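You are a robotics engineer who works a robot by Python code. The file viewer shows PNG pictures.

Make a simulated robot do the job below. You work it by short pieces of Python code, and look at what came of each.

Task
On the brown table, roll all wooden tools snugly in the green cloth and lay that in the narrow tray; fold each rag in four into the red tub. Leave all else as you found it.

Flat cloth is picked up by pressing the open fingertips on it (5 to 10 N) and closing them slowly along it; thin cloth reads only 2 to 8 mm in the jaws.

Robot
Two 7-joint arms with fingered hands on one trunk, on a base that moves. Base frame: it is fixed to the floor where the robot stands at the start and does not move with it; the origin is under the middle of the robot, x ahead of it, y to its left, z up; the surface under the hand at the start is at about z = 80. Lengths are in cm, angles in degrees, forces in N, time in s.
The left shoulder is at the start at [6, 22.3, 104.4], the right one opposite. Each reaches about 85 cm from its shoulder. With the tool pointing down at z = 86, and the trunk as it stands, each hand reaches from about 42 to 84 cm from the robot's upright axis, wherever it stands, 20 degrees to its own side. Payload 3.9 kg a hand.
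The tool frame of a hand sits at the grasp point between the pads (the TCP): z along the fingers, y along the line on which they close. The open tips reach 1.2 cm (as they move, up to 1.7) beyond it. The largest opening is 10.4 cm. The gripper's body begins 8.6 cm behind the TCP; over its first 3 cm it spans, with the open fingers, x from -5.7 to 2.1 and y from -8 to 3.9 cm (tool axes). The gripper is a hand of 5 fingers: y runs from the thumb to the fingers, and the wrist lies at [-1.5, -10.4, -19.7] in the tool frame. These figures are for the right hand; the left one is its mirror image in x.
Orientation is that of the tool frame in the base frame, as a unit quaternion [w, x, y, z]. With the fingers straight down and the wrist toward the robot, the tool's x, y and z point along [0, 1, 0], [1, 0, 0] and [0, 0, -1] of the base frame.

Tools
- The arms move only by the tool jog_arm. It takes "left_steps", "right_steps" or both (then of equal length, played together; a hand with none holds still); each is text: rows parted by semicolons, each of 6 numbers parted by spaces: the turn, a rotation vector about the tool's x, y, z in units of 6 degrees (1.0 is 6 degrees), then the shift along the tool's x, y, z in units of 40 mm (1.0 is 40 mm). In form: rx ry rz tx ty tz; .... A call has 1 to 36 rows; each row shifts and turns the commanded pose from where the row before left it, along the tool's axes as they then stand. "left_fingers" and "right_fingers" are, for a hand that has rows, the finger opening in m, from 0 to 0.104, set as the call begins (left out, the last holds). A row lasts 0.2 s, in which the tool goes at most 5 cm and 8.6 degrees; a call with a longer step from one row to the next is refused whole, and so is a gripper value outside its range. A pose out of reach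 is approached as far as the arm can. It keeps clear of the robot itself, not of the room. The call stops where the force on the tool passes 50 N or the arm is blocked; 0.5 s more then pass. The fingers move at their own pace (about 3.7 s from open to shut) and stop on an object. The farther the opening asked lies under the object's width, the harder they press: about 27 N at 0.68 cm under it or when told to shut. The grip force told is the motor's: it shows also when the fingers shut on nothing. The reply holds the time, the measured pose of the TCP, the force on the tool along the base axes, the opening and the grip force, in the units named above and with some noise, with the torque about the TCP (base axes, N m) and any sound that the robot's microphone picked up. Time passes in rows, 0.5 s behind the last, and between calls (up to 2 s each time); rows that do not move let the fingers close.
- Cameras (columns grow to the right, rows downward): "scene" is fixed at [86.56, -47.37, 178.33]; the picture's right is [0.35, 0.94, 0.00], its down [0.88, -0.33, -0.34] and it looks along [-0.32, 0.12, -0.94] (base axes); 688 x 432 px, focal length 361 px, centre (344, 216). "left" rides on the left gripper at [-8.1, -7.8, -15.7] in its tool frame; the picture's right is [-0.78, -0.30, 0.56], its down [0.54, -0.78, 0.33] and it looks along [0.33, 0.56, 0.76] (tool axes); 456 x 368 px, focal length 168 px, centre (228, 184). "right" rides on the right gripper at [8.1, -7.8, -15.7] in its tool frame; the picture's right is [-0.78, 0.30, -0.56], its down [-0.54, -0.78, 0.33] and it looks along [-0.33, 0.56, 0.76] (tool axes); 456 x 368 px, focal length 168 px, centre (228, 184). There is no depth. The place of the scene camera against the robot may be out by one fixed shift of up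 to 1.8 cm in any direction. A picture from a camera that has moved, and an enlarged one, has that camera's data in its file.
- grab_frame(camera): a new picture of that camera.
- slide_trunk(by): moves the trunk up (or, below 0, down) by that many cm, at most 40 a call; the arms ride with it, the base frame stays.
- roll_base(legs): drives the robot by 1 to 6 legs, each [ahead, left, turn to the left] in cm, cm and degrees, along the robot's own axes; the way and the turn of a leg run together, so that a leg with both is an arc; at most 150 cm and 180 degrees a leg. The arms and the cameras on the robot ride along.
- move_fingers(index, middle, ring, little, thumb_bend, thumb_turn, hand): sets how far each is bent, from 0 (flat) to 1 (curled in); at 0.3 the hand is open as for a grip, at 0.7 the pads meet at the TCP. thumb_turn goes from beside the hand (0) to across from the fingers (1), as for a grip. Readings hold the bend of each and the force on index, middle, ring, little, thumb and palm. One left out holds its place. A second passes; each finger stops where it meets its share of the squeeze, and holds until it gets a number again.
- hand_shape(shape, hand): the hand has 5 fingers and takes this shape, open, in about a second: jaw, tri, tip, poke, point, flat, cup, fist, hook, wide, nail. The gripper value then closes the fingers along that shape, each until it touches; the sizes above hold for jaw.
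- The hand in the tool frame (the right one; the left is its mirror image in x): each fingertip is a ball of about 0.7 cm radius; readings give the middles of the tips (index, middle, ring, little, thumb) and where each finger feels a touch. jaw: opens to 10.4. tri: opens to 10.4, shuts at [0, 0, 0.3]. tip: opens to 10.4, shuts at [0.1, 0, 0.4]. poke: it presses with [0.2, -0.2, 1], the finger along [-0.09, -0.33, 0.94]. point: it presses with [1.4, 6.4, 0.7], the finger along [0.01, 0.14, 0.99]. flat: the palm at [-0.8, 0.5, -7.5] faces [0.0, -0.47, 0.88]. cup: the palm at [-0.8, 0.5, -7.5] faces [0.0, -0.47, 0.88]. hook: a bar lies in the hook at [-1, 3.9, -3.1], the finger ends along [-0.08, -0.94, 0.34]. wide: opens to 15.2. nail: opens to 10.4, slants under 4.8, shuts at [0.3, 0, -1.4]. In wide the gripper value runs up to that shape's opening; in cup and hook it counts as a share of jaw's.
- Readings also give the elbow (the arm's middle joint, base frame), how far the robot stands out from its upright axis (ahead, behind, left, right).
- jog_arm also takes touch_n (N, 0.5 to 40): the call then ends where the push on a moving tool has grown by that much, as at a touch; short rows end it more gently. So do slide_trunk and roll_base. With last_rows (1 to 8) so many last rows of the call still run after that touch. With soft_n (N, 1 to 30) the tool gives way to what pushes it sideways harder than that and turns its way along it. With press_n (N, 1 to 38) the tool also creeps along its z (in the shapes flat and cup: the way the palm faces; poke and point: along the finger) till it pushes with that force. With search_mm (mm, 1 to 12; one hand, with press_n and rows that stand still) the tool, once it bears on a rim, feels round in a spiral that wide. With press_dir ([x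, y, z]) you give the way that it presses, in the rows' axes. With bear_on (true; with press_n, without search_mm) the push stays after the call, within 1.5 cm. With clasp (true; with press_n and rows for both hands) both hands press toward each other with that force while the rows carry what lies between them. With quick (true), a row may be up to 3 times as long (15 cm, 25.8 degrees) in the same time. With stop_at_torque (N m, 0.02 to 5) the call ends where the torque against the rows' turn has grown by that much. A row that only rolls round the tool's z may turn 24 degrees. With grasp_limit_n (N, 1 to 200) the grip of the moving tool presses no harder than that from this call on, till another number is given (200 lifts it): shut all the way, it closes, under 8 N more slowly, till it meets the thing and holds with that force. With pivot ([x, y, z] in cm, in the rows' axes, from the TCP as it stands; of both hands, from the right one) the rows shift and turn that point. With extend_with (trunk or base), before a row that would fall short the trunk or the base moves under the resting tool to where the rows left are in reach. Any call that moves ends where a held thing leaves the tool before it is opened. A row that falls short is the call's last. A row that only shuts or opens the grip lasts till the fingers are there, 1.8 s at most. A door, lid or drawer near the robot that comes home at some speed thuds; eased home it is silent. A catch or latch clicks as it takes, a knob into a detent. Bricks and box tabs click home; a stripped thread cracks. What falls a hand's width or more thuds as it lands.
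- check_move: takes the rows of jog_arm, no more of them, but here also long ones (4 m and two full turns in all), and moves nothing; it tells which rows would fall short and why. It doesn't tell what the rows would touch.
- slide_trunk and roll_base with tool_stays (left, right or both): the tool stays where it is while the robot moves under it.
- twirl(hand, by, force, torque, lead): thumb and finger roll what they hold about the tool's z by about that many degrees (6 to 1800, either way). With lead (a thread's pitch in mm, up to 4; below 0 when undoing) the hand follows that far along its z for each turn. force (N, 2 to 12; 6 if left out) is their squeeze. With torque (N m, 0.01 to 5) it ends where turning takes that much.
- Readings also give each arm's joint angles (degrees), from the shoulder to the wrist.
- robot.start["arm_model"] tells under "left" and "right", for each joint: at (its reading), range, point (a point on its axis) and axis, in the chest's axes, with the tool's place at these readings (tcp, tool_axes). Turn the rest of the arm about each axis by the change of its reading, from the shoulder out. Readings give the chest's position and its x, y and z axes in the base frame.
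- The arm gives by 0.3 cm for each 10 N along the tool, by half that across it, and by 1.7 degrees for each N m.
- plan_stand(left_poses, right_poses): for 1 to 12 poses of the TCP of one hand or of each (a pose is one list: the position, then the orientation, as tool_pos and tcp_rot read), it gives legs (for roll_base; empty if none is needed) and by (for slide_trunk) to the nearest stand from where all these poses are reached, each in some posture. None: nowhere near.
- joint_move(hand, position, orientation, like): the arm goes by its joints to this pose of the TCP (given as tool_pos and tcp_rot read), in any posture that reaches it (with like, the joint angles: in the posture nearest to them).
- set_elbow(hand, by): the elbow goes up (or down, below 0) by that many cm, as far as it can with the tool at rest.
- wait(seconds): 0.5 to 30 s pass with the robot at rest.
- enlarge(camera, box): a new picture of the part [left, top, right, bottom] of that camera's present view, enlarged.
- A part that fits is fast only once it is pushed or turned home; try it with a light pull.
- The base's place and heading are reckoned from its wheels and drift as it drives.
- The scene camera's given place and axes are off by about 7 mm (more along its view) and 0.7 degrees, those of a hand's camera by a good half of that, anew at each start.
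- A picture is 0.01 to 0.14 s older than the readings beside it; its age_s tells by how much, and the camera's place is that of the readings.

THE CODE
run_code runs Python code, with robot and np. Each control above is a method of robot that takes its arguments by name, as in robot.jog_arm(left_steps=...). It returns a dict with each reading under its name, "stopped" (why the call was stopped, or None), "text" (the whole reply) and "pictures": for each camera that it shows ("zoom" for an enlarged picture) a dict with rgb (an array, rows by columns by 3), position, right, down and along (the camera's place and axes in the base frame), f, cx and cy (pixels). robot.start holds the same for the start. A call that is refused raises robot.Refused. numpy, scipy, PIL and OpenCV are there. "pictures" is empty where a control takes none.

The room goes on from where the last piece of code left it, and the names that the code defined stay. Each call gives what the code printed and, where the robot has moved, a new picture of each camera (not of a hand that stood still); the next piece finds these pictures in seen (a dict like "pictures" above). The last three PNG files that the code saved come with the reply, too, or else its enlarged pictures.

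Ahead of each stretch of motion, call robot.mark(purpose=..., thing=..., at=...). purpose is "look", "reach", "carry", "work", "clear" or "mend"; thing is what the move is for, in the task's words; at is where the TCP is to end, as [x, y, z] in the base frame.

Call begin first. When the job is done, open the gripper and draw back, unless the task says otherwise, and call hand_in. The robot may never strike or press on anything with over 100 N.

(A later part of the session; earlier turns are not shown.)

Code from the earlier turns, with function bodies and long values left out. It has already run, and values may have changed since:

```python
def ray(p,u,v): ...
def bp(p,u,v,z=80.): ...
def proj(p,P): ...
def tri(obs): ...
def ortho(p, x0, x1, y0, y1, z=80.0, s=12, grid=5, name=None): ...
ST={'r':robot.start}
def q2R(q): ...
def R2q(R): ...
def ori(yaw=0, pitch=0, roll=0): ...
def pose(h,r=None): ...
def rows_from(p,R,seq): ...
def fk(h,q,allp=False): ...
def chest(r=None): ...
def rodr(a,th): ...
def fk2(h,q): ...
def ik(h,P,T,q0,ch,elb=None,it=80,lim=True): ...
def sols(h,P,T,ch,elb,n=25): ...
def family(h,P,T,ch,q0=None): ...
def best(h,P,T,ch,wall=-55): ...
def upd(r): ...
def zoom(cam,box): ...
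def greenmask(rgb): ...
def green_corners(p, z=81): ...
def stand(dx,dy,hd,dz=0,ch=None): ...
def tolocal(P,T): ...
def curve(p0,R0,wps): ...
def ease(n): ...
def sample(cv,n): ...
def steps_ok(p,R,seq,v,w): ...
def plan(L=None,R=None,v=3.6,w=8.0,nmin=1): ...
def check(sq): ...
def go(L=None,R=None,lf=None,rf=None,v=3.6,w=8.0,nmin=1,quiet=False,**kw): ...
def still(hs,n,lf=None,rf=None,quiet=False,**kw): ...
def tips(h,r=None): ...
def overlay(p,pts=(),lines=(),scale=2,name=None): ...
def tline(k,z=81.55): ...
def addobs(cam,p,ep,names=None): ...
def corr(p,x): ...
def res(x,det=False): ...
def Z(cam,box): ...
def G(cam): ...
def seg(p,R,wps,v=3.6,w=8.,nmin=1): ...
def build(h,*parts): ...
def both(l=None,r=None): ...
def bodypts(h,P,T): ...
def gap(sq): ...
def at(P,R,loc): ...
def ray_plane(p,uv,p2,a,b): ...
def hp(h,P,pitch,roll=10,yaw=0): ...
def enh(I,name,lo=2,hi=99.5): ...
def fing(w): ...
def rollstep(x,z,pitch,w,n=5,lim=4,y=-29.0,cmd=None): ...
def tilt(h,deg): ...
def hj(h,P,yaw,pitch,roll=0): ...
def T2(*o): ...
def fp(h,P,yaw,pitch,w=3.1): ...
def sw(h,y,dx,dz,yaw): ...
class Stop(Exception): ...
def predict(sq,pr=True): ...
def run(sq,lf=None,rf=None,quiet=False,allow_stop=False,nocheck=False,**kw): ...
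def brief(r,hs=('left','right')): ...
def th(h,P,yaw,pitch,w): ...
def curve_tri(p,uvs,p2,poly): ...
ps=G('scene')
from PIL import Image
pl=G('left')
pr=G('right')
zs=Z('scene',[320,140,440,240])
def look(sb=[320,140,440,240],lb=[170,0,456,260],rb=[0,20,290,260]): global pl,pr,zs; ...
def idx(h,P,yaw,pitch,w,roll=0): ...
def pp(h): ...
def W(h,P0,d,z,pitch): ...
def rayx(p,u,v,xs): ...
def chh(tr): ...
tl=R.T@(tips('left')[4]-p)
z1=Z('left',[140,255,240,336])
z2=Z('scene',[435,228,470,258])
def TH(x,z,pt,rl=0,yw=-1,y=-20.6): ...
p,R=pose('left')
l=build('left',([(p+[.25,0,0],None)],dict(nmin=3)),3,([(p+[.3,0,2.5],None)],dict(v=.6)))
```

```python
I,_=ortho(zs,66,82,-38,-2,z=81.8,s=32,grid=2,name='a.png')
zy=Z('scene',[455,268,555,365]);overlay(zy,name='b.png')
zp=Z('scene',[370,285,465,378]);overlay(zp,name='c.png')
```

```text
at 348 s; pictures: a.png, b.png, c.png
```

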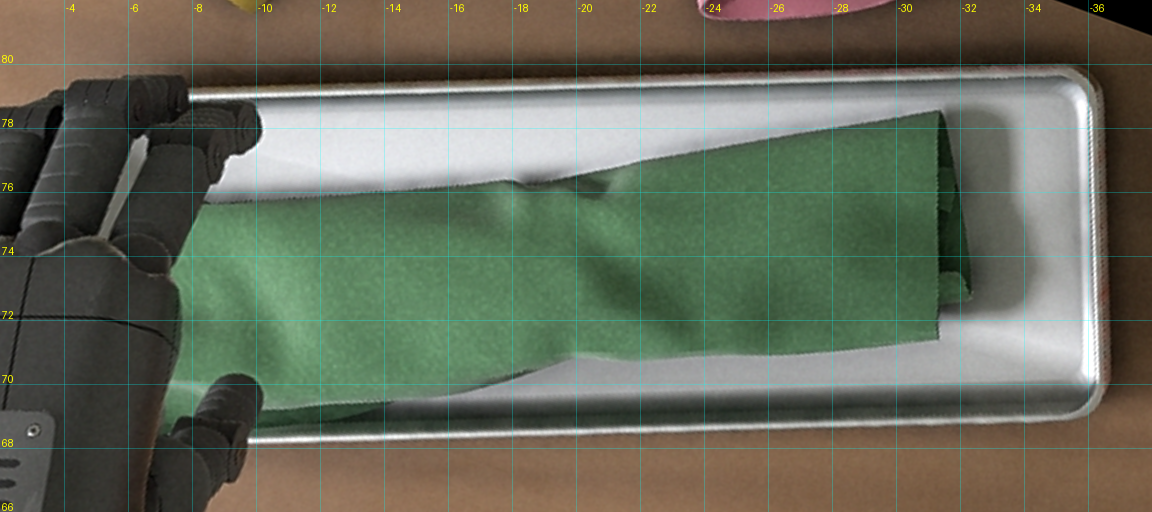

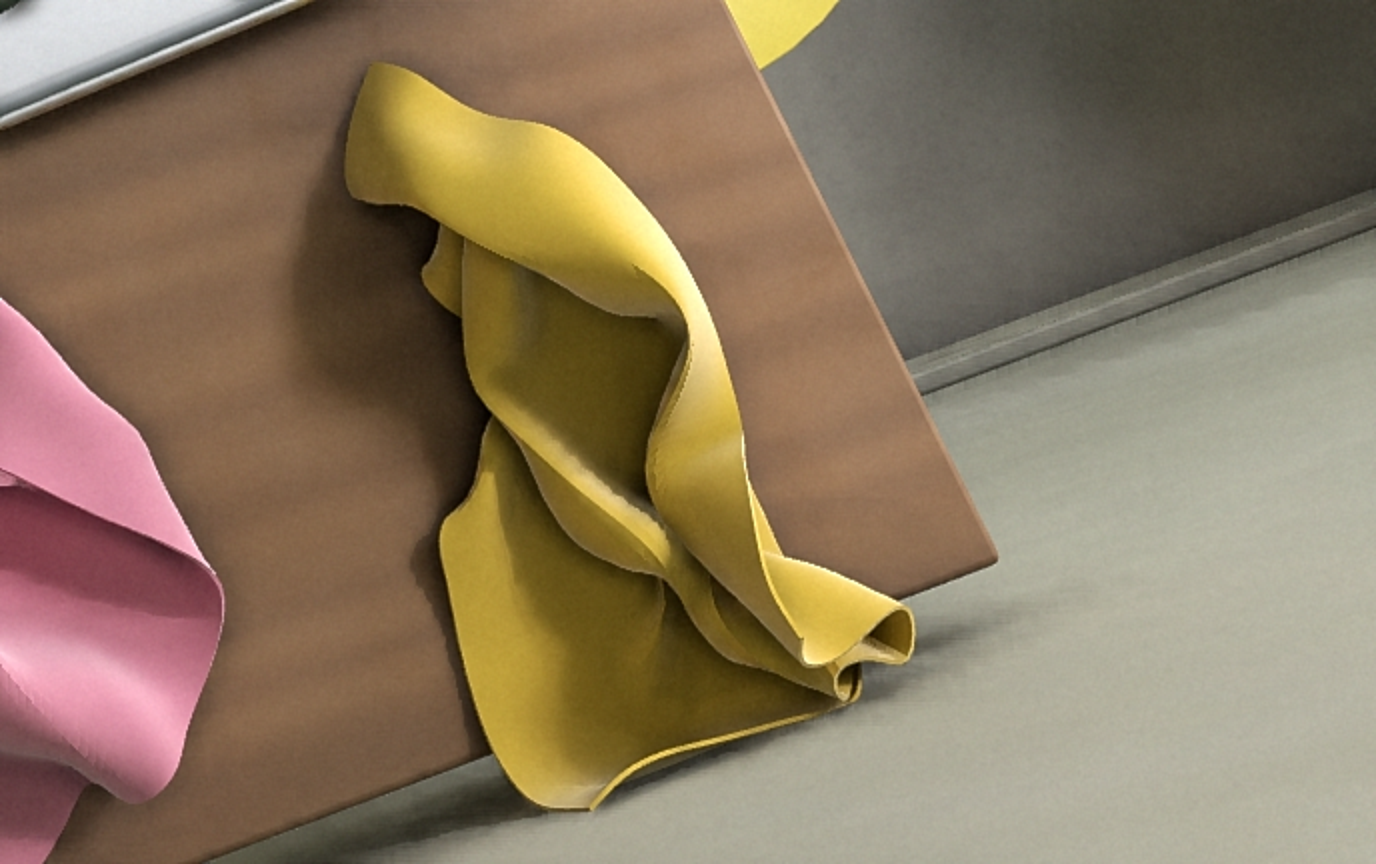

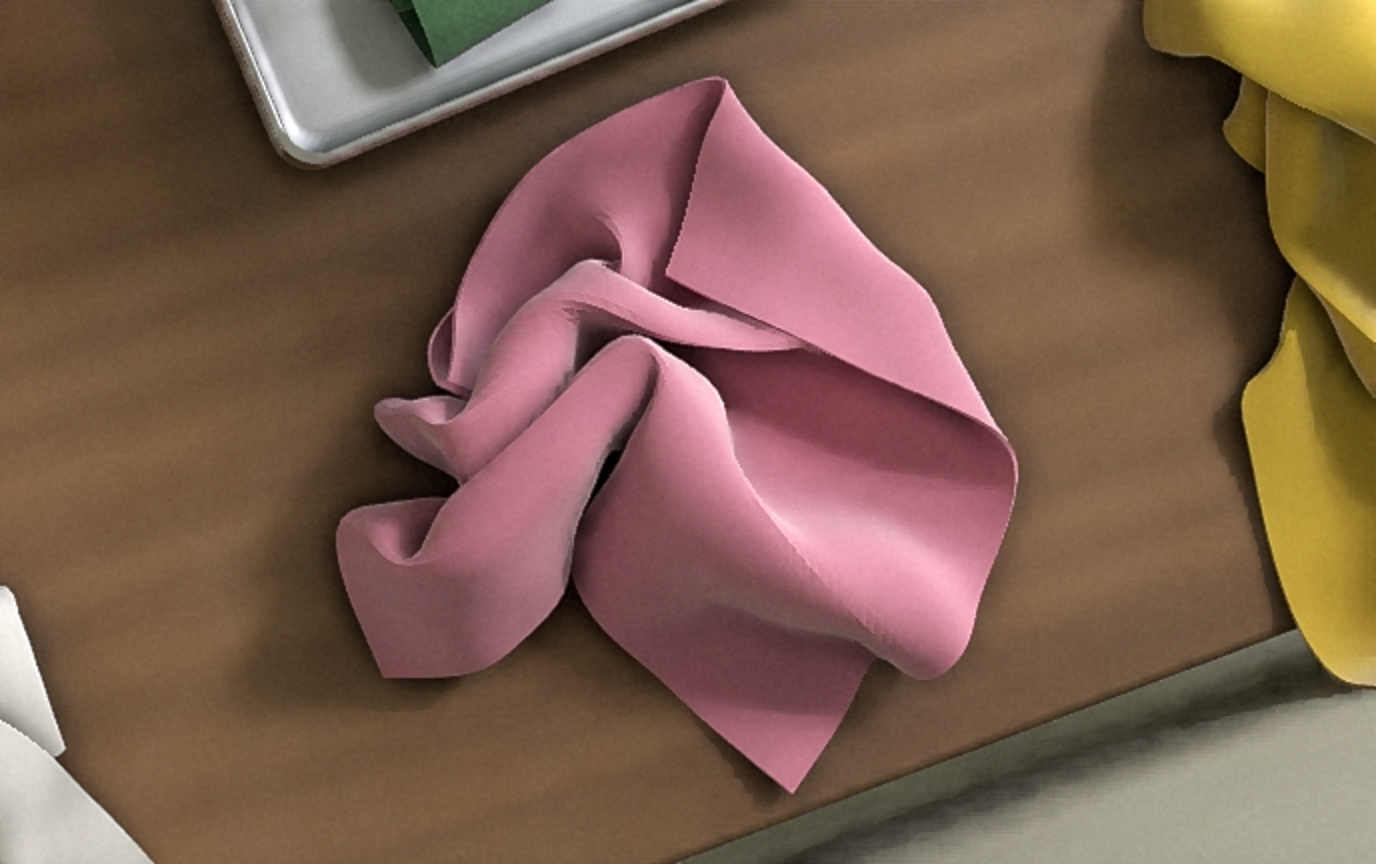

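```python
ly=Z('left',[185,125,285,225]);ry=Z('right',[80,35,170,100]);lp=Z('left',[265,68,395,180]);rp=Z('right',[145,90,220,150])
A=Image.new('RGB',(1824,736));A.paste(overlay(ly),(0,0));A.paste(overlay(ry),(912,0));A.save('a.png')
A=Image.new('RGB',(1824,736));A.paste(overlay(lp),(0,0));A.paste(overlay(rp),(912,0));A.save('b.png')
zg=Z('scene',[278,338,380,432]);overlay(zg,name='c.png');print(ly['position'],ry['position'])
```

```text
[ 64.53323919 -20.75433415 105.1677796 ] [ 41.87641453 -32.736105   104.94221869]
at 348 s; pictures: a.png, b.png, c.png
```

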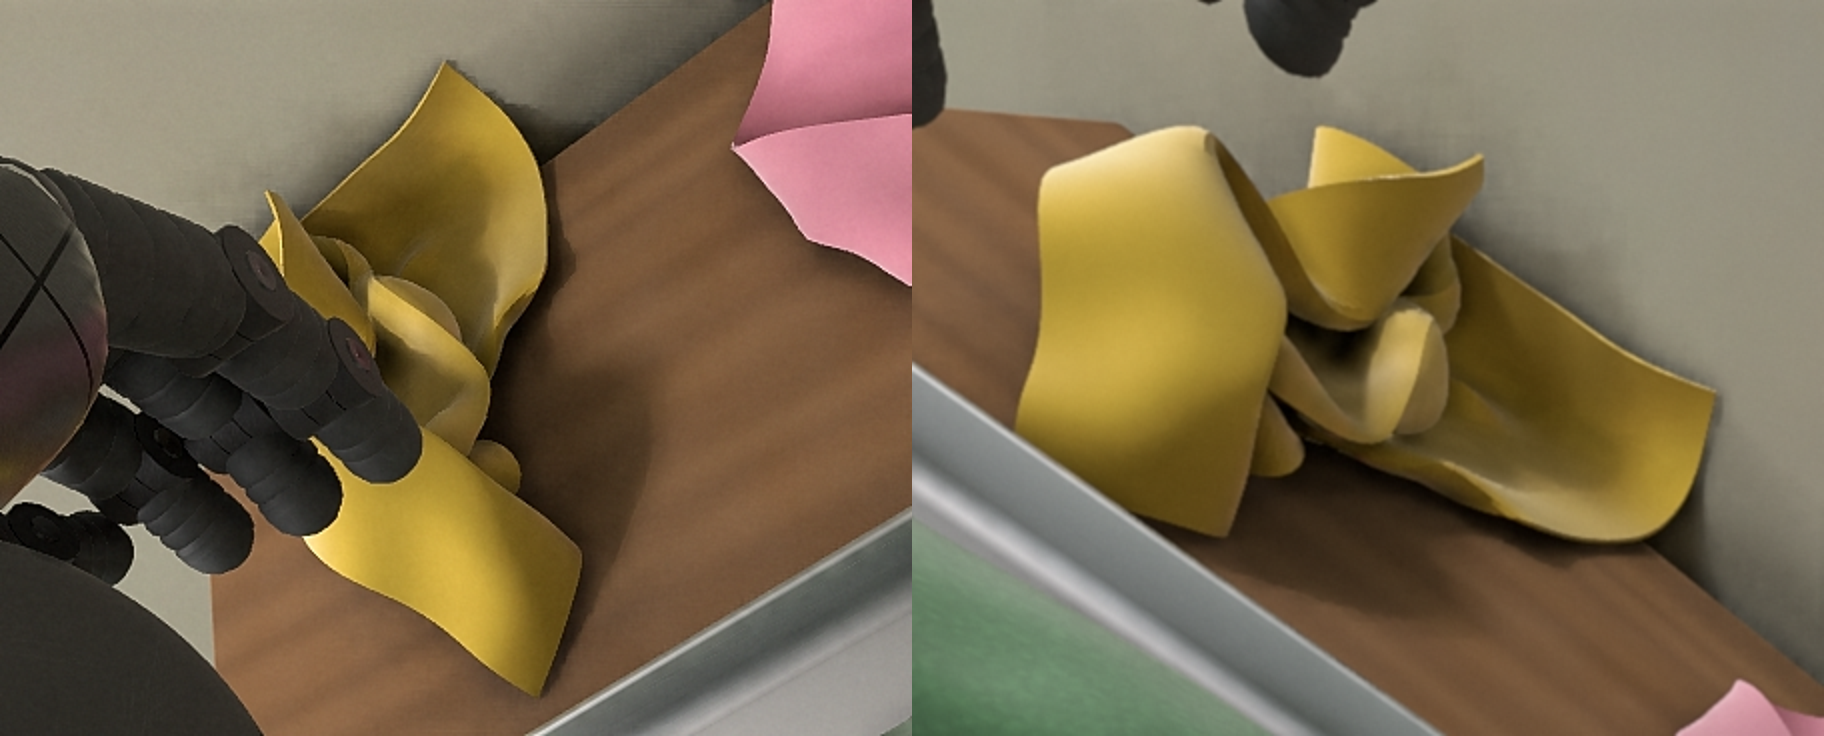

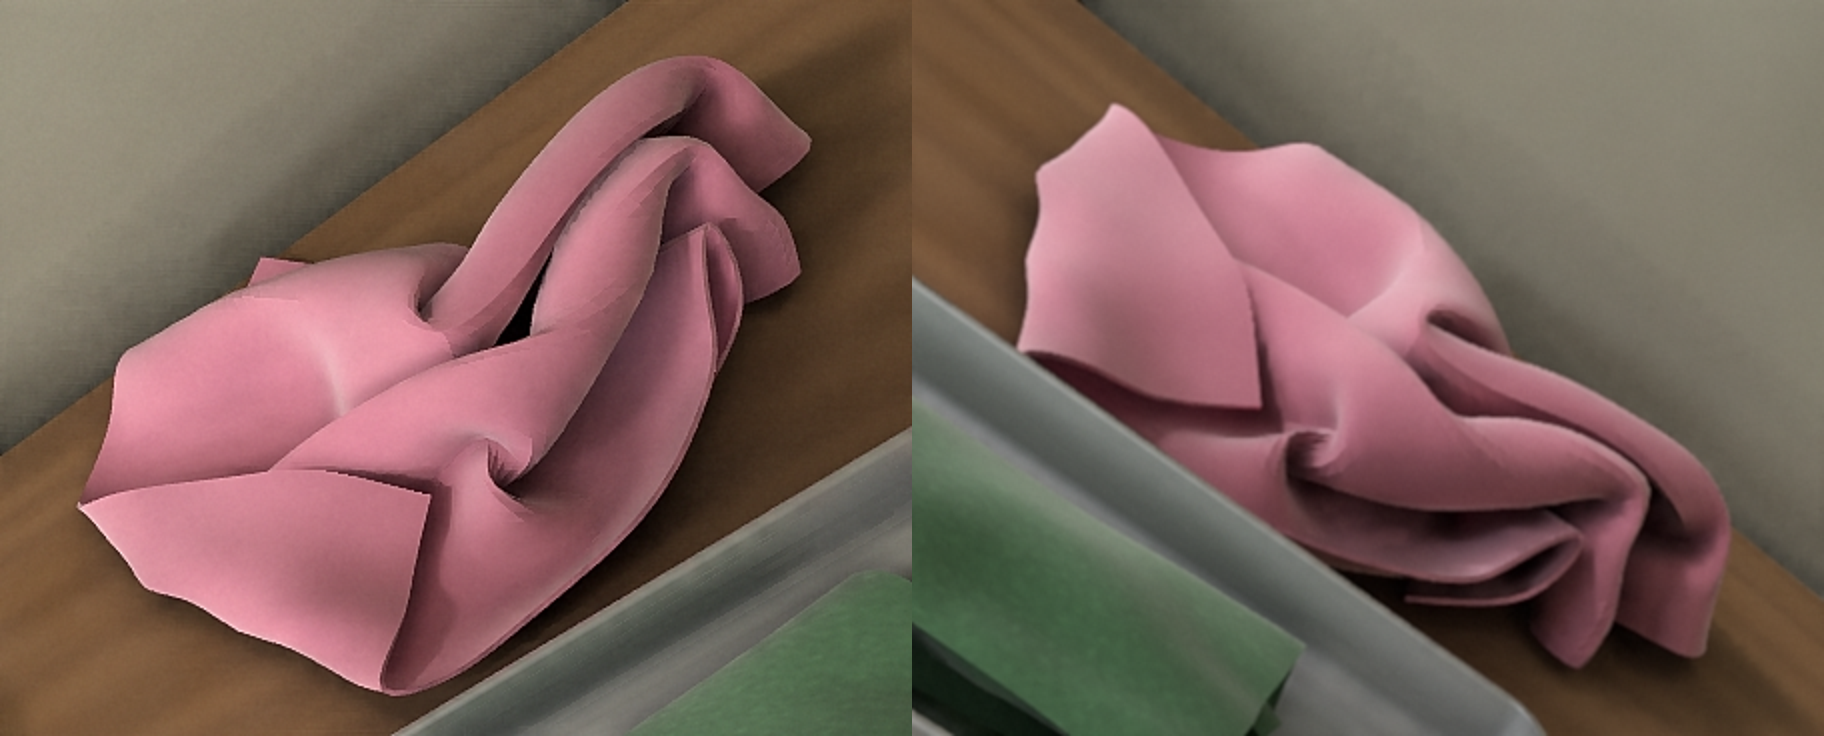

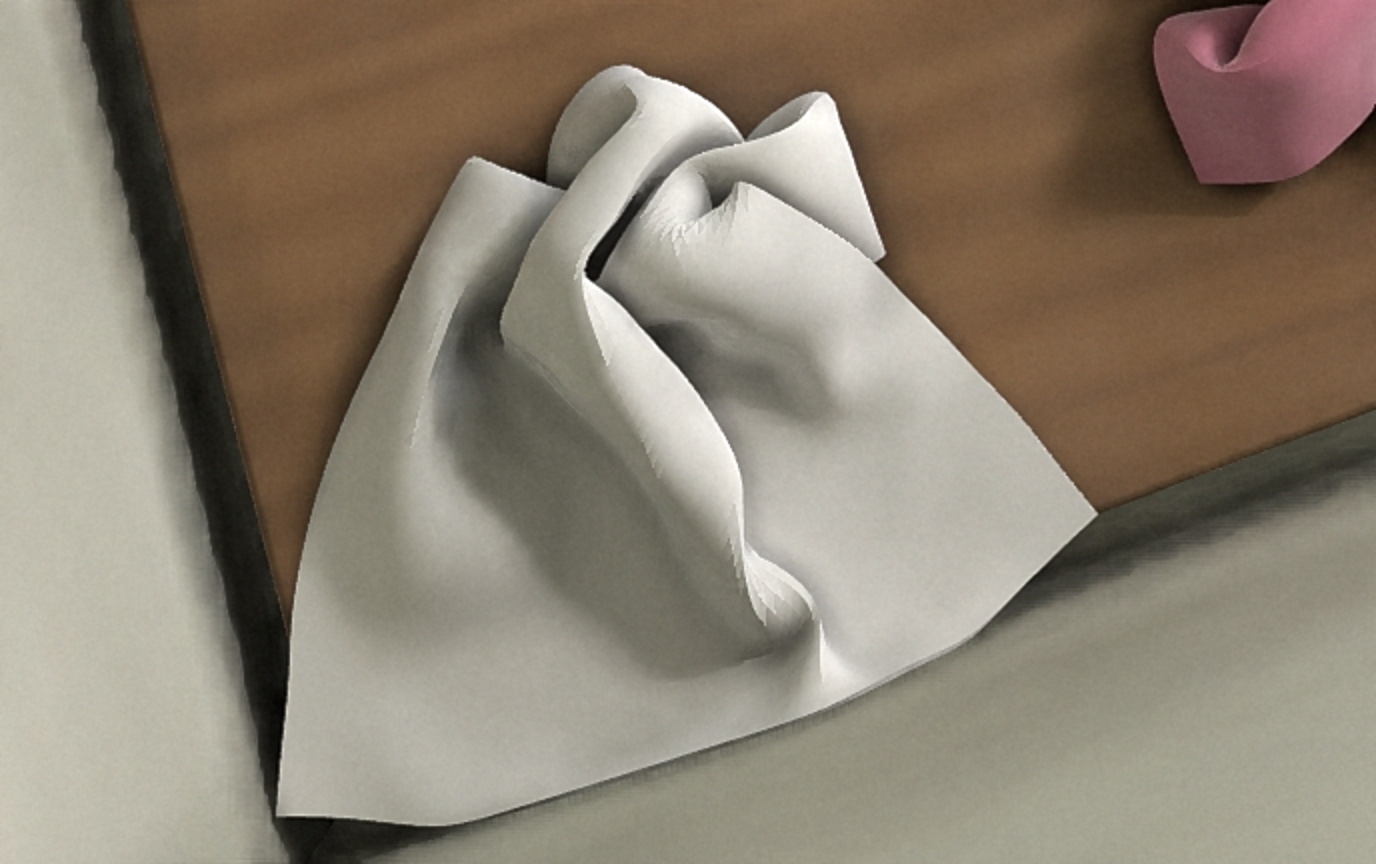

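```python
o=912
print('Y a',T2((ly,540,697),(zy,378,63)))
print('Y b',T2((ly,582,553),(zy,352,192),(ry,1226-o,537)),T2((ly,582,553),(zy,352,192)))
print('Y stand corner',T2((ly,268,192),(ry,1482-o,157),(zy,803,638)))
print('Y far corner',T2((ly,447,62),(ry,1716-o,392),(zy,592,808)))
print('Y left edge',curve_tri(ly,[(480,655),(420,610),(350,580),(305,540)],zy,[(378,63),(430,85),(480,115),(545,124),(600,162),(660,225)]))
print('Y right edge',curve_tri(ly,[(550,520),(490,475),(430,430)],zy,[(352,192),(410,205),(465,238),(540,275),(620,312),(680,322)]))
print('Y right edge (ry)',curve_tri(ry,[(1245-o,480),(1265-o,400),(1283-o,330),(1278-o,280),(1240-o,200),(1208-o,145)],zy,[(352,192),(410,205),(465,238),(540,275),(620,312),(680,322),(690,340)]))
print('Y left edge (ry)',curve_tri(ry,[(1020-o,400),(1038-o,330),(1040-o,250),(1043-o,180),(1100-o,155),(1190-o,127)],zy,[(378,63),(430,85),(480,115),(545,124),(600,162),(660,225),(700,300)]))
print('P A',T2((lp,430,495),(zp,667,273),(rp,1260-o,408)))
print('P fold near',T2((lp,388,690),(zp,722,78),(rp,1022-o,350)))
print('P fold far',T2((lp,80,505),(zp,1012,450),(rp,1114-o,103)))
print('P edge1',curve_tri(lp,[(420,560),(405,620)],zp,[(667,273),(685,215),(700,150),(722,85)]))
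print('P edge2',curve_tri(lp,[(380,483),(320,472),(270,472),(170,487)],zp,[(667,273),(740,310),(820,350),(920,395),(1000,432)]))
print('P B',T2((lp,260,258),(zp,793,792)),'P C?',T2((lp,810,145),(zp,345,520),(rp,1703-o,655)))
```

```text
Y a ([81.6, -9.16, 80.08], [0.09, 0.09])
Y b ([84.79, -11.7, 80.29], [0.07, 0.06, 0.08]) ([84.8, -11.63, 80.18], [0.03, 0.03])
Y stand corner ([99.73, -7.81, 86.29], [0.05, 0.04, 0.01])
Y far corner ([101.81, -14.65, 84.73], [0.03, 0.03, 0.04])
Y left edge [([82.64, -8.59, 81.46], np.float64(0.3)), ([84.22, -7.67, 82.36], np.float64(0.4)), ([85.37, -6.46, 83.56], np.float64(0.1)), ([88.79, -4.42, 82.5], np.float64(1.1))]
Y right edge [([85.11, -11.66, 81.62], np.float64(0.3)), ([86.0, -11.16, 83.34], np.float64(0.3)), ([87.53, -10.36, 84.44], np.float64(0.4))]
Y right edge (ry) [([85.12, -11.68, 81.66], np.float64(0.2)), ([85.79, -11.3, 83.26], np.float64(0.3)), ([87.23, -10.56, 84.24], np.float64(0.1)), ([88.41, -9.62, 84.62], np.float64(0.3)), ([90.68, -7.32, 84.64], np.float64(0.2)), ([91.21, -6.13, 85.0], np.float64(7.7))]
Y left edge (ry) [([82.63, -8.54, 81.32], np.float64(0.3)), ([84.11, -7.73, 82.14], np.float64(0.3)), ([90.92, -3.41, 80.28], np.float64(0.1)), ([86.62, -5.78, 83.84], np.float64(0.6)), ([85.16, -7.57, 85.78], np.float64(0.2)), ([84.64, -9.3, 87.72], np.float64(0.4))]
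P A ([85.89, -27.55, 81.36], [0.05, 0.08, 0.07])
P fold near ([81.5, -23.88, 81.48], [0.08, 0.05, 0.05])
P fold far ([93.4, -20.6, 81.55], [0.01, 0.01, 0.01])
P edge1 [([85.11, -26.59, 80.42], np.float64(0.1)), ([83.34, -25.29, 80.92], np.float64(0.1))]
P edge2 [([86.66, -26.86, 81.96], np.float64(0.3)), ([87.73, -25.96, 82.42], np.float64(0.2)), ([88.69, -25.08, 82.52], np.float64(0.2)), ([90.78, -22.93, 82.3], np.float64(0.3))]
P B ([99.24, -29.65, 80.96], [0.02, 0.02]) P C? ([88.76, -38.54, 81.56], [0.1, 0.24, 0.3])
at 348 s; pictures: none, as the robot has not moved
```

```python
print('lobe',T2((ly,519,475),(zy,423,275),(ry,1303-o,455)),T2((ly,490,440),(zy,458,315)),bp(zy,440/2,228/2,81.5).round(1))
print('inner wall',curve_tri(ly,[(470,450),(488,410),(485,370),(450,335),(400,300)],zy,[(465,240),(463,320),(472,380),(495,415),(560,455),(640,505),(668,550)]))
I,_=ortho(zy,79,94,-16,-2,z=82,s=56,grid=1,name='a.png')
print(ST['r']['right_elbow'])
```

```text
lobe ([87.61, -11.25, 81.54], [0.35, 0.1, 0.29]) ([89.08, -10.68, 81.39], [0.05, 0.05]) [ 86.7 -10.1  81.5]
inner wall [([88.03, -10.45, 82.54], np.float64(0.4)), ([89.83, -10.99, 81.74], np.float64(0.2)), ([91.14, -11.37, 81.92], np.float64(0.1)), ([89.04, -12.17, 85.46], np.float64(0.2)), ([94.23, -10.08, 83.56], np.float64(0.1))]
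[20.5, -56.2, 87.9]
at 348 s; pictures: a.png
```

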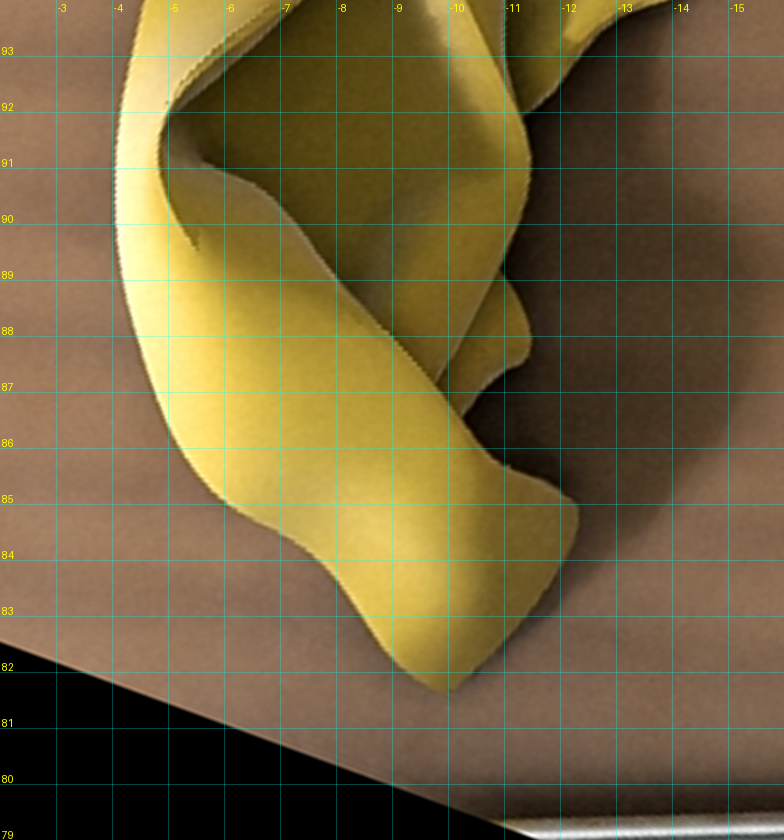

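```python
ch=chest()
def bb(h,P,yw,pt,rl=0,wall=-55):
    b=best(h,np.array(P,float),ori(yw,pt,rl),ch,wall);return None if b is None else (b[0],b[1].round(0).astype(int).tolist(),b[2].round(0).astype(int).tolist(),int(b[3]))
print('L pinch',bb('left',[84.5,-10.7,82],-8,8))
for P,yw,pt,rl in [([84,-10,112],-10,45,0),([70,-12,114],-10,50,0),([62,-12,114],-10,50,0),([62,-12,114],-20,70,0),([62,-12,114],0,40,-30),([66,-8,106],0,30,-30),([56,-8,95],0,10,-15)]:print('L',P,yw,pt,rl,bb('left',P,yw,pt,rl))
for P in ([62,-19,92],[66,-19,92]):
  for yw,pt,rl in [(0,0,60),(0,20,60),(0,30,80),(0,30,40),(-20,20,60),(20,20,60),(0,60,0),(20,70,0),(0,80,90),(-60,0,80)]:print('R',P,yw,pt,rl,bb('right',P,yw,pt,rl))
for P,yw,pt,rl in [([66,-31,106],0,30,0),([66,-31,106],0,45,20),([56,-31,95],0,10,0),([52,-31,90],0,0,0),([52,-31,90],0,20,0)]:print('R',P,yw,pt,rl,bb('right',P,yw,pt,rl))
```

```text
L pinch (90, [85, 21, -92, 59, 48, -50, 57], [50, 14, 105], 44)
L [84, -10, 112] -10 45 0 (75, [92, 34, -71, 90, 17, -60, 65], [49, 20, 110], 54)
L [70, -12, 114] -10 50 0 (30, [60, 11, -29, 120, -7, -86, 30], [46, 9, 93], 24)
L [62, -12, 114] -10 50 0 (30, [58, 7, -32, 134, -13, -100, 28], [45, 7, 92], 10)
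L [62, -12, 114] -20 70 0 (45, [50, 29, -40, 138, -18, -68, 50], [42, 20, 91], 5)
L [62, -12, 114] 0 40 -30 (90, [107, 38, -80, 132, 29, -100, 116], [48, 23, 117], 11)
L [66, -8, 106] 0 30 -30 (30, [50, 20, -23, 129, 8, -97, 62], [43, 15, 90], 14)
L [56, -8, 95] 0 10 -15 (60, [61, 40, -51, 138, 32, -105, 84], [44, 25, 97], 5)
R [62, -19, 92] 0 0 60 (135, [119, 26, -143, 103, -69, -21, 247], [36, -53, 121], -75)
R [62, -19, 92] 0 20 60 (15, [25, 8, -22, 115, 29, -55, 56], [22, -41, 81], 28)
R [62, -19, 92] 0 30 80 (15, [17, 9, -26, 114, 16, -33, 80], [18, -41, 79], 29)
R [62, -19, 92] 0 30 40 (60, [54, 31, -65, 120, 1, -61, 101], [30, -54, 92], 23)
R [62, -19, 92] -20 20 60 (60, [53, 30, -69, 121, -8, -67, 130], [30, -53, 91], 23)
R [62, -19, 92] 20 20 60 (30, [36, 19, -27, 103, 65, -52, 36], [26, -48, 85], 41)
R [62, -19, 92] 0 60 0 (75, [65, 23, -94, 115, -40, -84, 93], [35, -50, 95], 28)
R [62, -19, 92] 20 70 0 (60, [43, 32, -71, 112, -66, -42, 104], [26, -54, 89], 32)
R [62, -19, 92] 0 80 90 (15, [24, -3, -55, 102, -70, -78, 156], [22, -34, 80], 16)
R [62, -19, 92] -60 0 80 (30, [30, 12, -56, 116, -40, -71, 142], [24, -42, 82], 28)
R [66, -19, 92] 0 0 60 (60, [60, 31, -57, 93, 74, -37, 56], [32, -54, 95], 50)
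R [66, -19, 92] 0 20 60 (30, [35, 16, -33, 107, 30, -47, 67], [26, -46, 84], 37)
R [66, -19, 92] 0 30 80 (30, [28, 17, -36, 106, 7, -29, 101], [23, -46, 82], 37)
R [66, -19, 92] 0 30 40 (75, [70, 32, -80, 112, 3, -55, 115], [34, -55, 99], 32)
R [66, -19, 92] -20 20 60 (60, [55, 27, -67, 112, -6, -62, 128], [31, -52, 92], 31)
R [66, -19, 92] 20 20 60 (60, [57, 32, -56, 93, 81, -28, 40], [30, -55, 94], 51)
R [66, -19, 92] 0 60 0 (75, [66, 21, -91, 108, -38, -78, 95], [36, -50, 95], 36)
R [66, -19, 92] 20 70 0 (90, [72, 30, -103, 104, -59, -60, 123], [34, -54, 99], 40)
R [66, -19, 92] 0 80 90 (15, [27, -6, -52, 94, -69, -74, 158], [24, -32, 81], 14)
R [66, -19, 92] -60 0 80 (30, [33, 9, -53, 108, -38, -67, 142], [26, -41, 83], 30)
R [66, -31, 106] 0 30 0 (45, [66, 23, -38, 115, 21, -89, 40], [35, -51, 97], 26)
R [66, -31, 106] 0 45 20 (45, [54, 29, -37, 122, 8, -70, 62], [31, -53, 93], 21)
R [56, -31, 95] 0 10 0 (45, [55, 27, -39, 127, 29, -104, 44], [31, -53, 93], 11)
R [52, -31, 90] 0 0 0 (45, [50, 28, -40, 128, 33, -108, 46], [29, -53, 91], 7)
R [52, -31, 90] 0 20 0 (45, [37, 33, -41, 139, 10, -92, 46], [23, -54, 87], 4)
at 348 s; pictures: none, as the robot has not moved
```

```python
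robot.mark(purpose='reach',thing='yellow rag',at=[84.4,-12.0,82.0])
r=upd(robot.set_elbow(hand='right',by=-4));brief(r,['right'])
r=upd(robot.hand_shape(shape='tip',hand='left'));print(r['left_fingertips'])
Ry=ori(-8,8,0)
l=build('left',([(np.array([83,-13.2,90.]),Ry),(np.array([84.3,-12.6,86.5]),Ry)],dict(nmin=13)))
r_=build('right',([(np.array([63,-35,96.]),ori(0,22,45))],dict(nmin=13)))
sq=both(l,r_);print(gap(sq));predict(sq)
run(sq,lf=3.1,rf=4.5)
print(tips('left').round(2))
look(sb=[440,240,540,340],lb=[180,130,320,243],rb=[60,0,260,160])
```

```text
t 348.9 stopped: None 
  right pos [54.84, -40.71, 93.09] F [-0.7, 0.1, -0.3] w 3.35 gf 0.0 ff [0.0, 0.0, 0.0, 0.1, 0.0, 0.0] elb [21.6, -50.4, 84.1] q [29, 24, -8, 134, 23, -92, 17]
[[0.06, 5.38, 0.43], [0.93, -0.42, -4.2], [2.51, -0.7, -5.21], [3.54, -1.09, -5.66], [-0.01, -5.83, 0.15]]
(np.float64(15.8), 12)
left n 13 err 0.0 margin 29.0 elb ymin 11.4 end [ 76.  17. -63.  60.  33. -64.  44.] [ 50.  11. 101.]
right n 13 err 0.0 margin 12.0 elb ymin -50.2 end [ 32.   7.   4. 114.  40. -79.  28.] [ 26. -42.  83.]
t 353.0 stopped: None 
  left pos [84.37, -12.58, 86.47] F [0.4, 0.9, 0.3] w 2.81 gf 0.1 ff [0.0, 0.0, 0.0, 0.1, 0.0, 0.1] elb [49.6, 11.6, 101.1] q [76, 17, -62, 61, 34, -64, 44]
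  right pos [63.0, -34.94, 96.05] F [-0.8, -0.2, -0.9] w 4.4 gf 0.1 ff [0.0, 0.0, 0.0, 0.1, 0.0, 0.0] elb [24.9, -45.6, 83.3] q [32, 14, -1, 115, 42, -74, 34]
[[ 86.69 -12.91  86.4 ]
 [ 83.49 -11.54  91.08]
 [ 83.23  -9.85  91.87]
 [ 83.19  -8.74  92.47]
 [ 82.21 -12.28  85.89]]
at 353 s; pictures: scene, right, left, a.png, b.png, c.png
```

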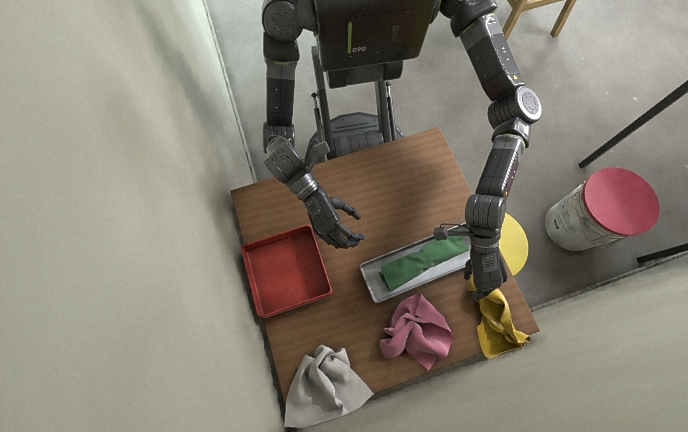

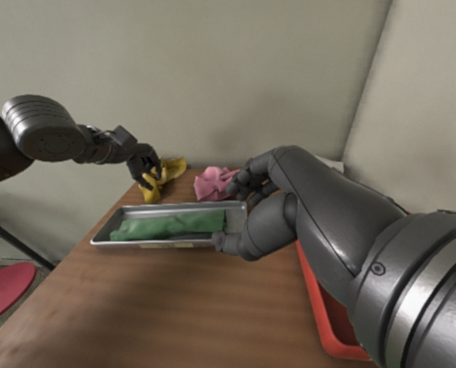

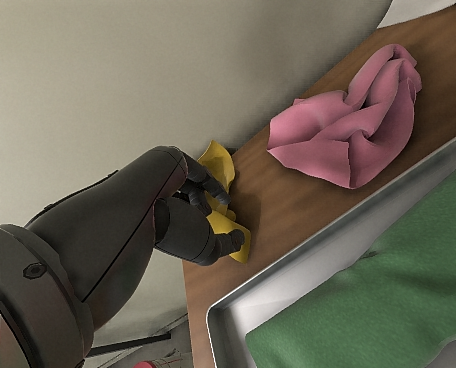

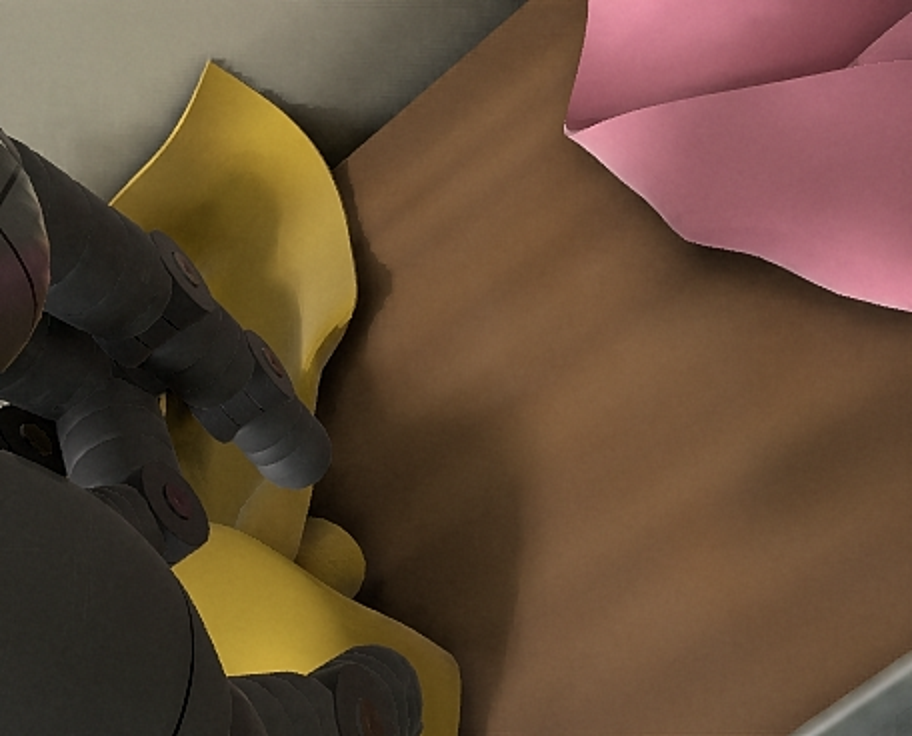

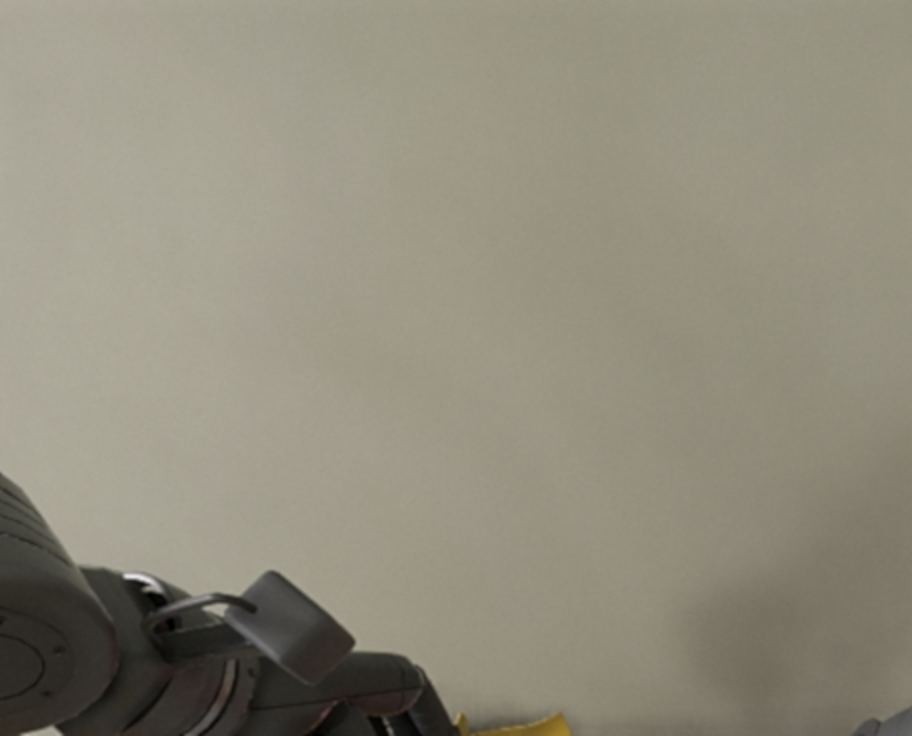

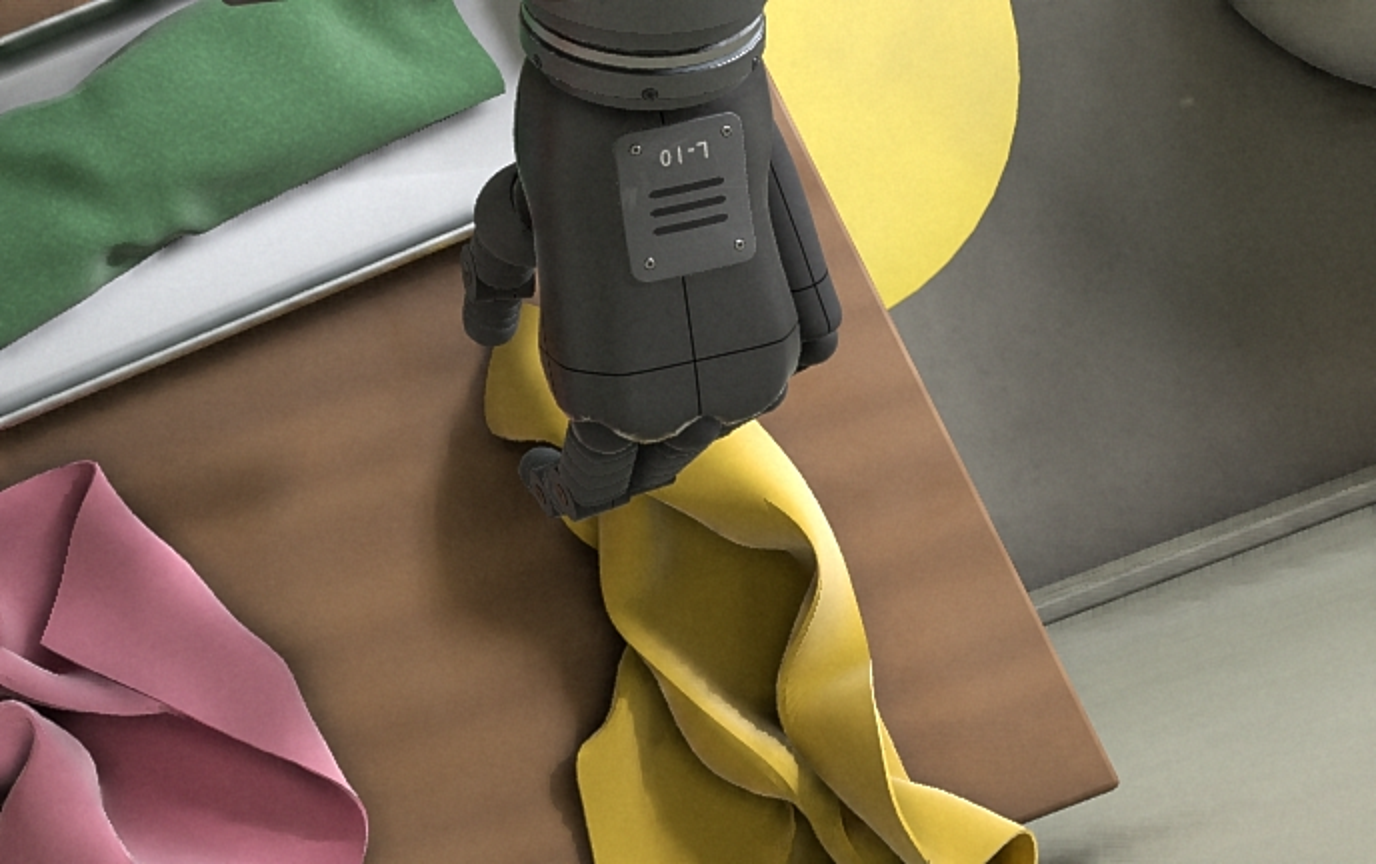

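```python
robot.mark(purpose='reach',thing='yellow rag',at=[84.3,-10.6,82.1])
go(L=[(np.array([84.3,-12.6,82.8]),None),(np.array([84.25,-12.0,82.15]),None),(np.array([84.25,-10.6,82.1]),None)],v=1.0)
still(['left'],7,lf=0,grasp_limit_n=12)
print(tips('left').round(2),ST['r']['left_fingertips'])
look(sb=[440,240,540,340],lb=[190,160,290,241],rb=[110,130,200,215])
```

```text
t 355.7 stopped: None 
  left pos [84.21, -10.66, 82.11] F [0.0, 0.7, 0.4] w 2.81 gf 0.1 ff [0.1, 0.0, 0.0, 0.1, 0.0, 0.0] elb [48.6, 12.9, 98.9] q [72, 20, -62, 61, 32, -59, 44]
t 358.8 stopped: None 
  left pos [84.21, -10.67, 82.12] F [0.0, 0.7, 0.4] w 0.0 gf 11.8 ff [0.0, 0.0, 0.0, 0.1, 0.0, 0.0] elb [48.6, 12.9, 98.9] q [72, 20, -62, 61, 32, -59, 44]
[[ 84.74 -10.93  81.72]
 [ 83.29  -9.63  87.8 ]
 [ 83.13  -7.99  88.53]
 [ 83.21  -6.8   88.99]
 [ 83.39 -10.64  81.64]] [[-0.18, 0.5, 0.48], [0.89, -0.25, -5.77], [2.49, -0.53, -6.55], [3.68, -0.56, -7.02], [-0.09, -0.88, 0.36]]
at 359 s; pictures: scene, left, a.png, b.png, c.png
```

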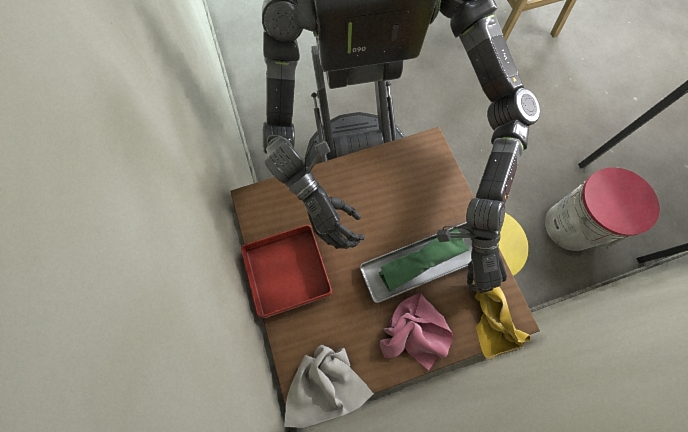

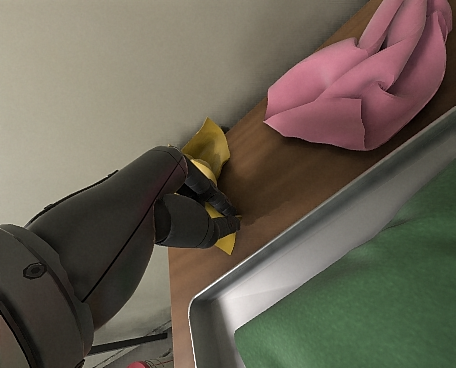

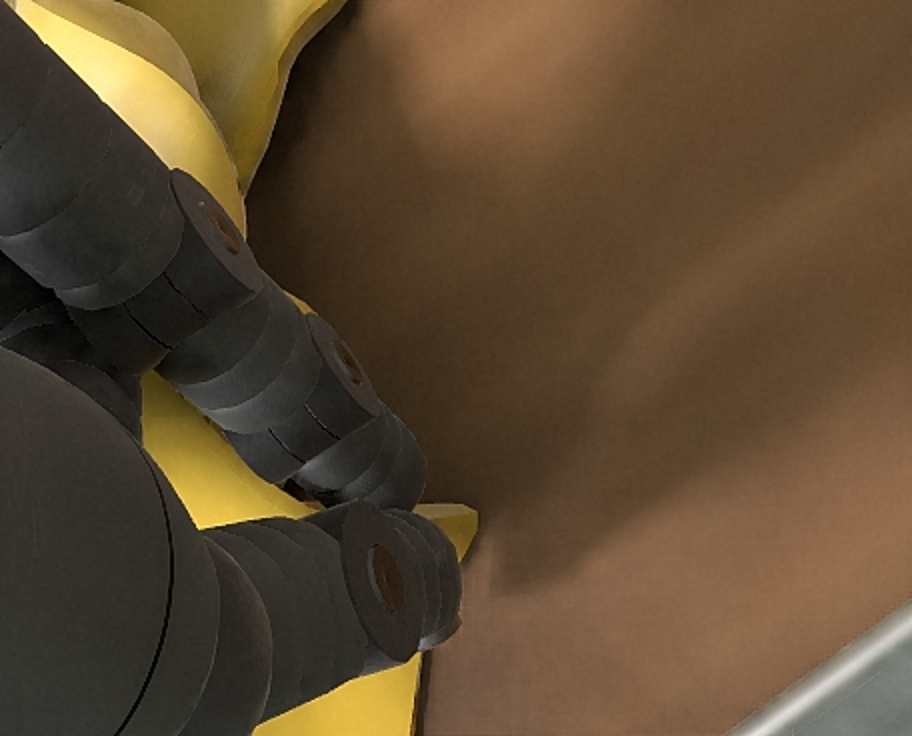

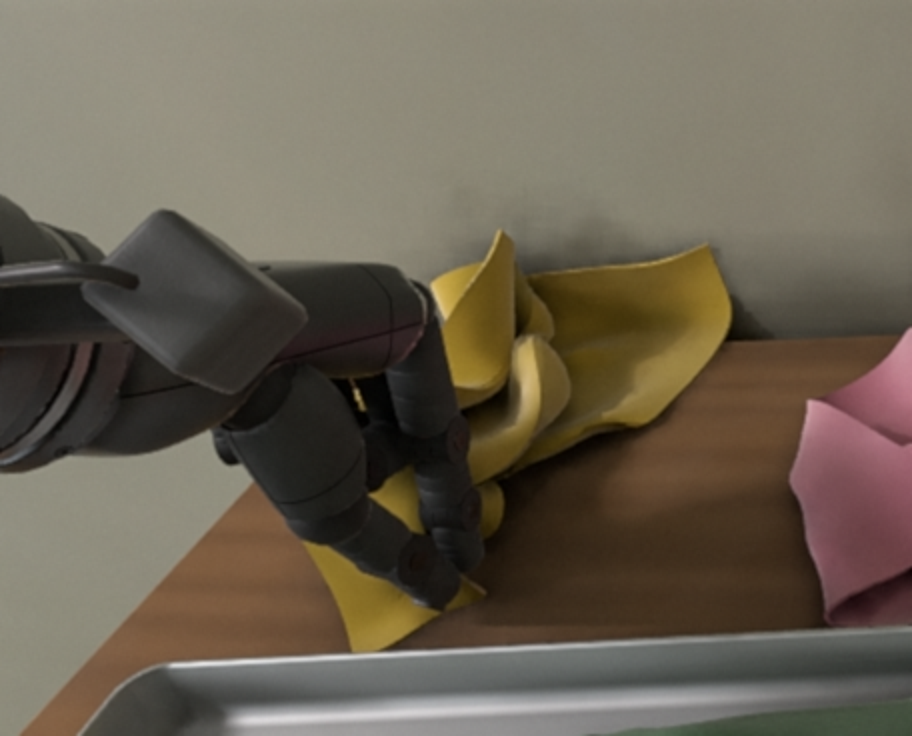

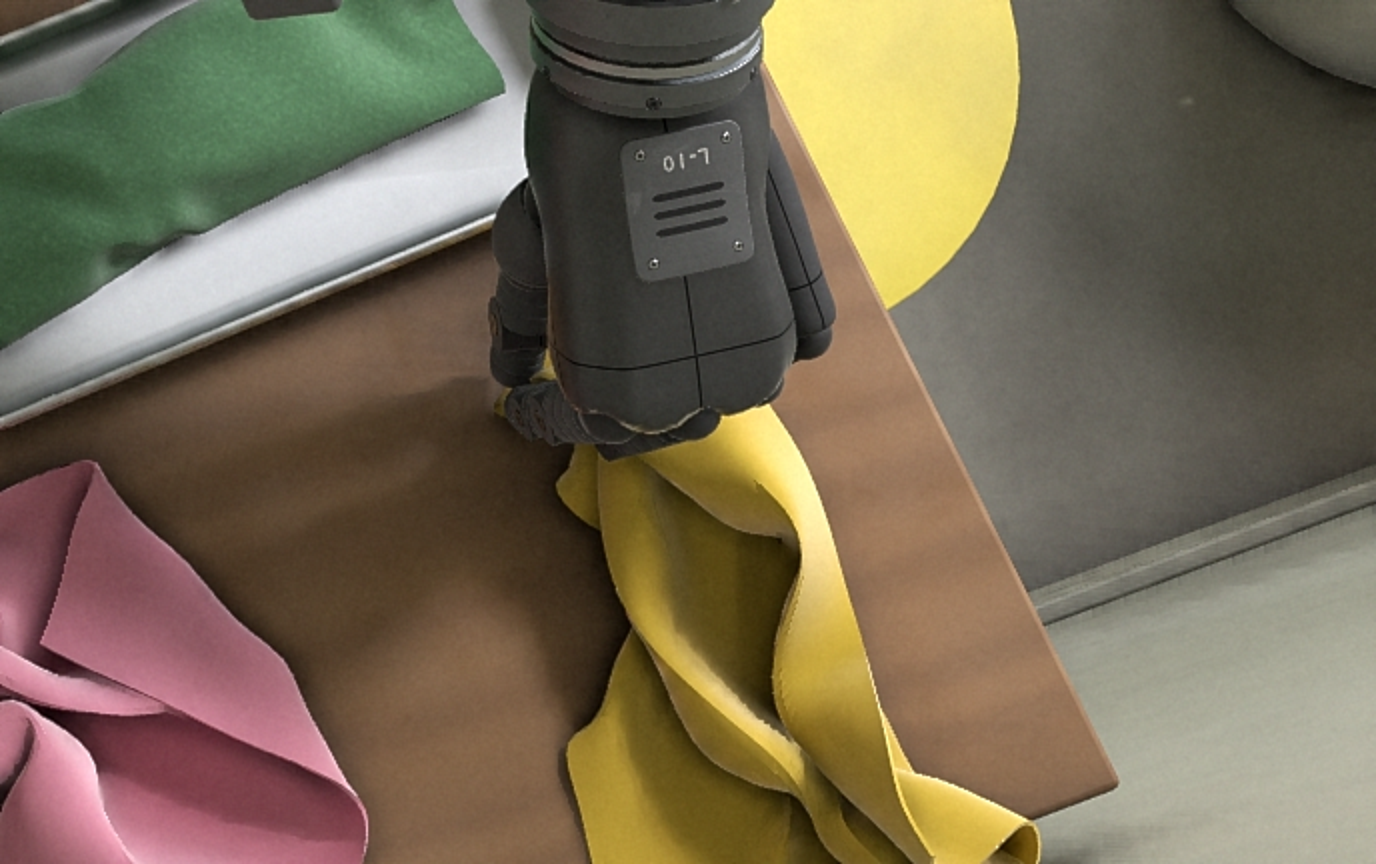

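```python
robot.mark(purpose='carry',thing='yellow rag',at=[66,-12,116])
wl=[(np.array([85,-10.5,90.]),ori(-8,14,-4)),(np.array([85,-10,104.]),ori(-8,35,-14)),(np.array([80,-10.5,116.]),ori(-8,50,-22)),(np.array([67,-12,117.]),ori(-8,55,-25))]
sq=plan(L=wl,v=2.6);print(gap(sq));predict(sq)
run(sq)
upd(robot.wait(seconds=1))
def look3():
    global pl,pr,ps
    pl=G('left');pr=G('right');ps=G('scene')
    overlay(pl,name='a.png');overlay(pr,name='b.png')
look3();zs=Z('scene',[380,110,560,270]);overlay(zs,name='c.png');
```

```text
(np.float64(16.9), 0)
left n 25 err 0.0 margin 18.0 elb ymin 13.1 end [ 74.  28. -49. 126.  -2. -93.  79.] [ 49.  18. 101.]
t 364.3 stopped: None 
  left pos [67.02, -11.95, 117.08] F [-0.1, 0.1, -0.2] w 0.0 gf 12.4 ff [0.1, 0.0, 0.0, 0.1, 0.0, 0.1] elb [48.5, 18.3, 101.9] q [76, 29, -50, 126, -1, -94, 80]
at 366 s; pictures: scene, left, a.png, b.png, c.png
```

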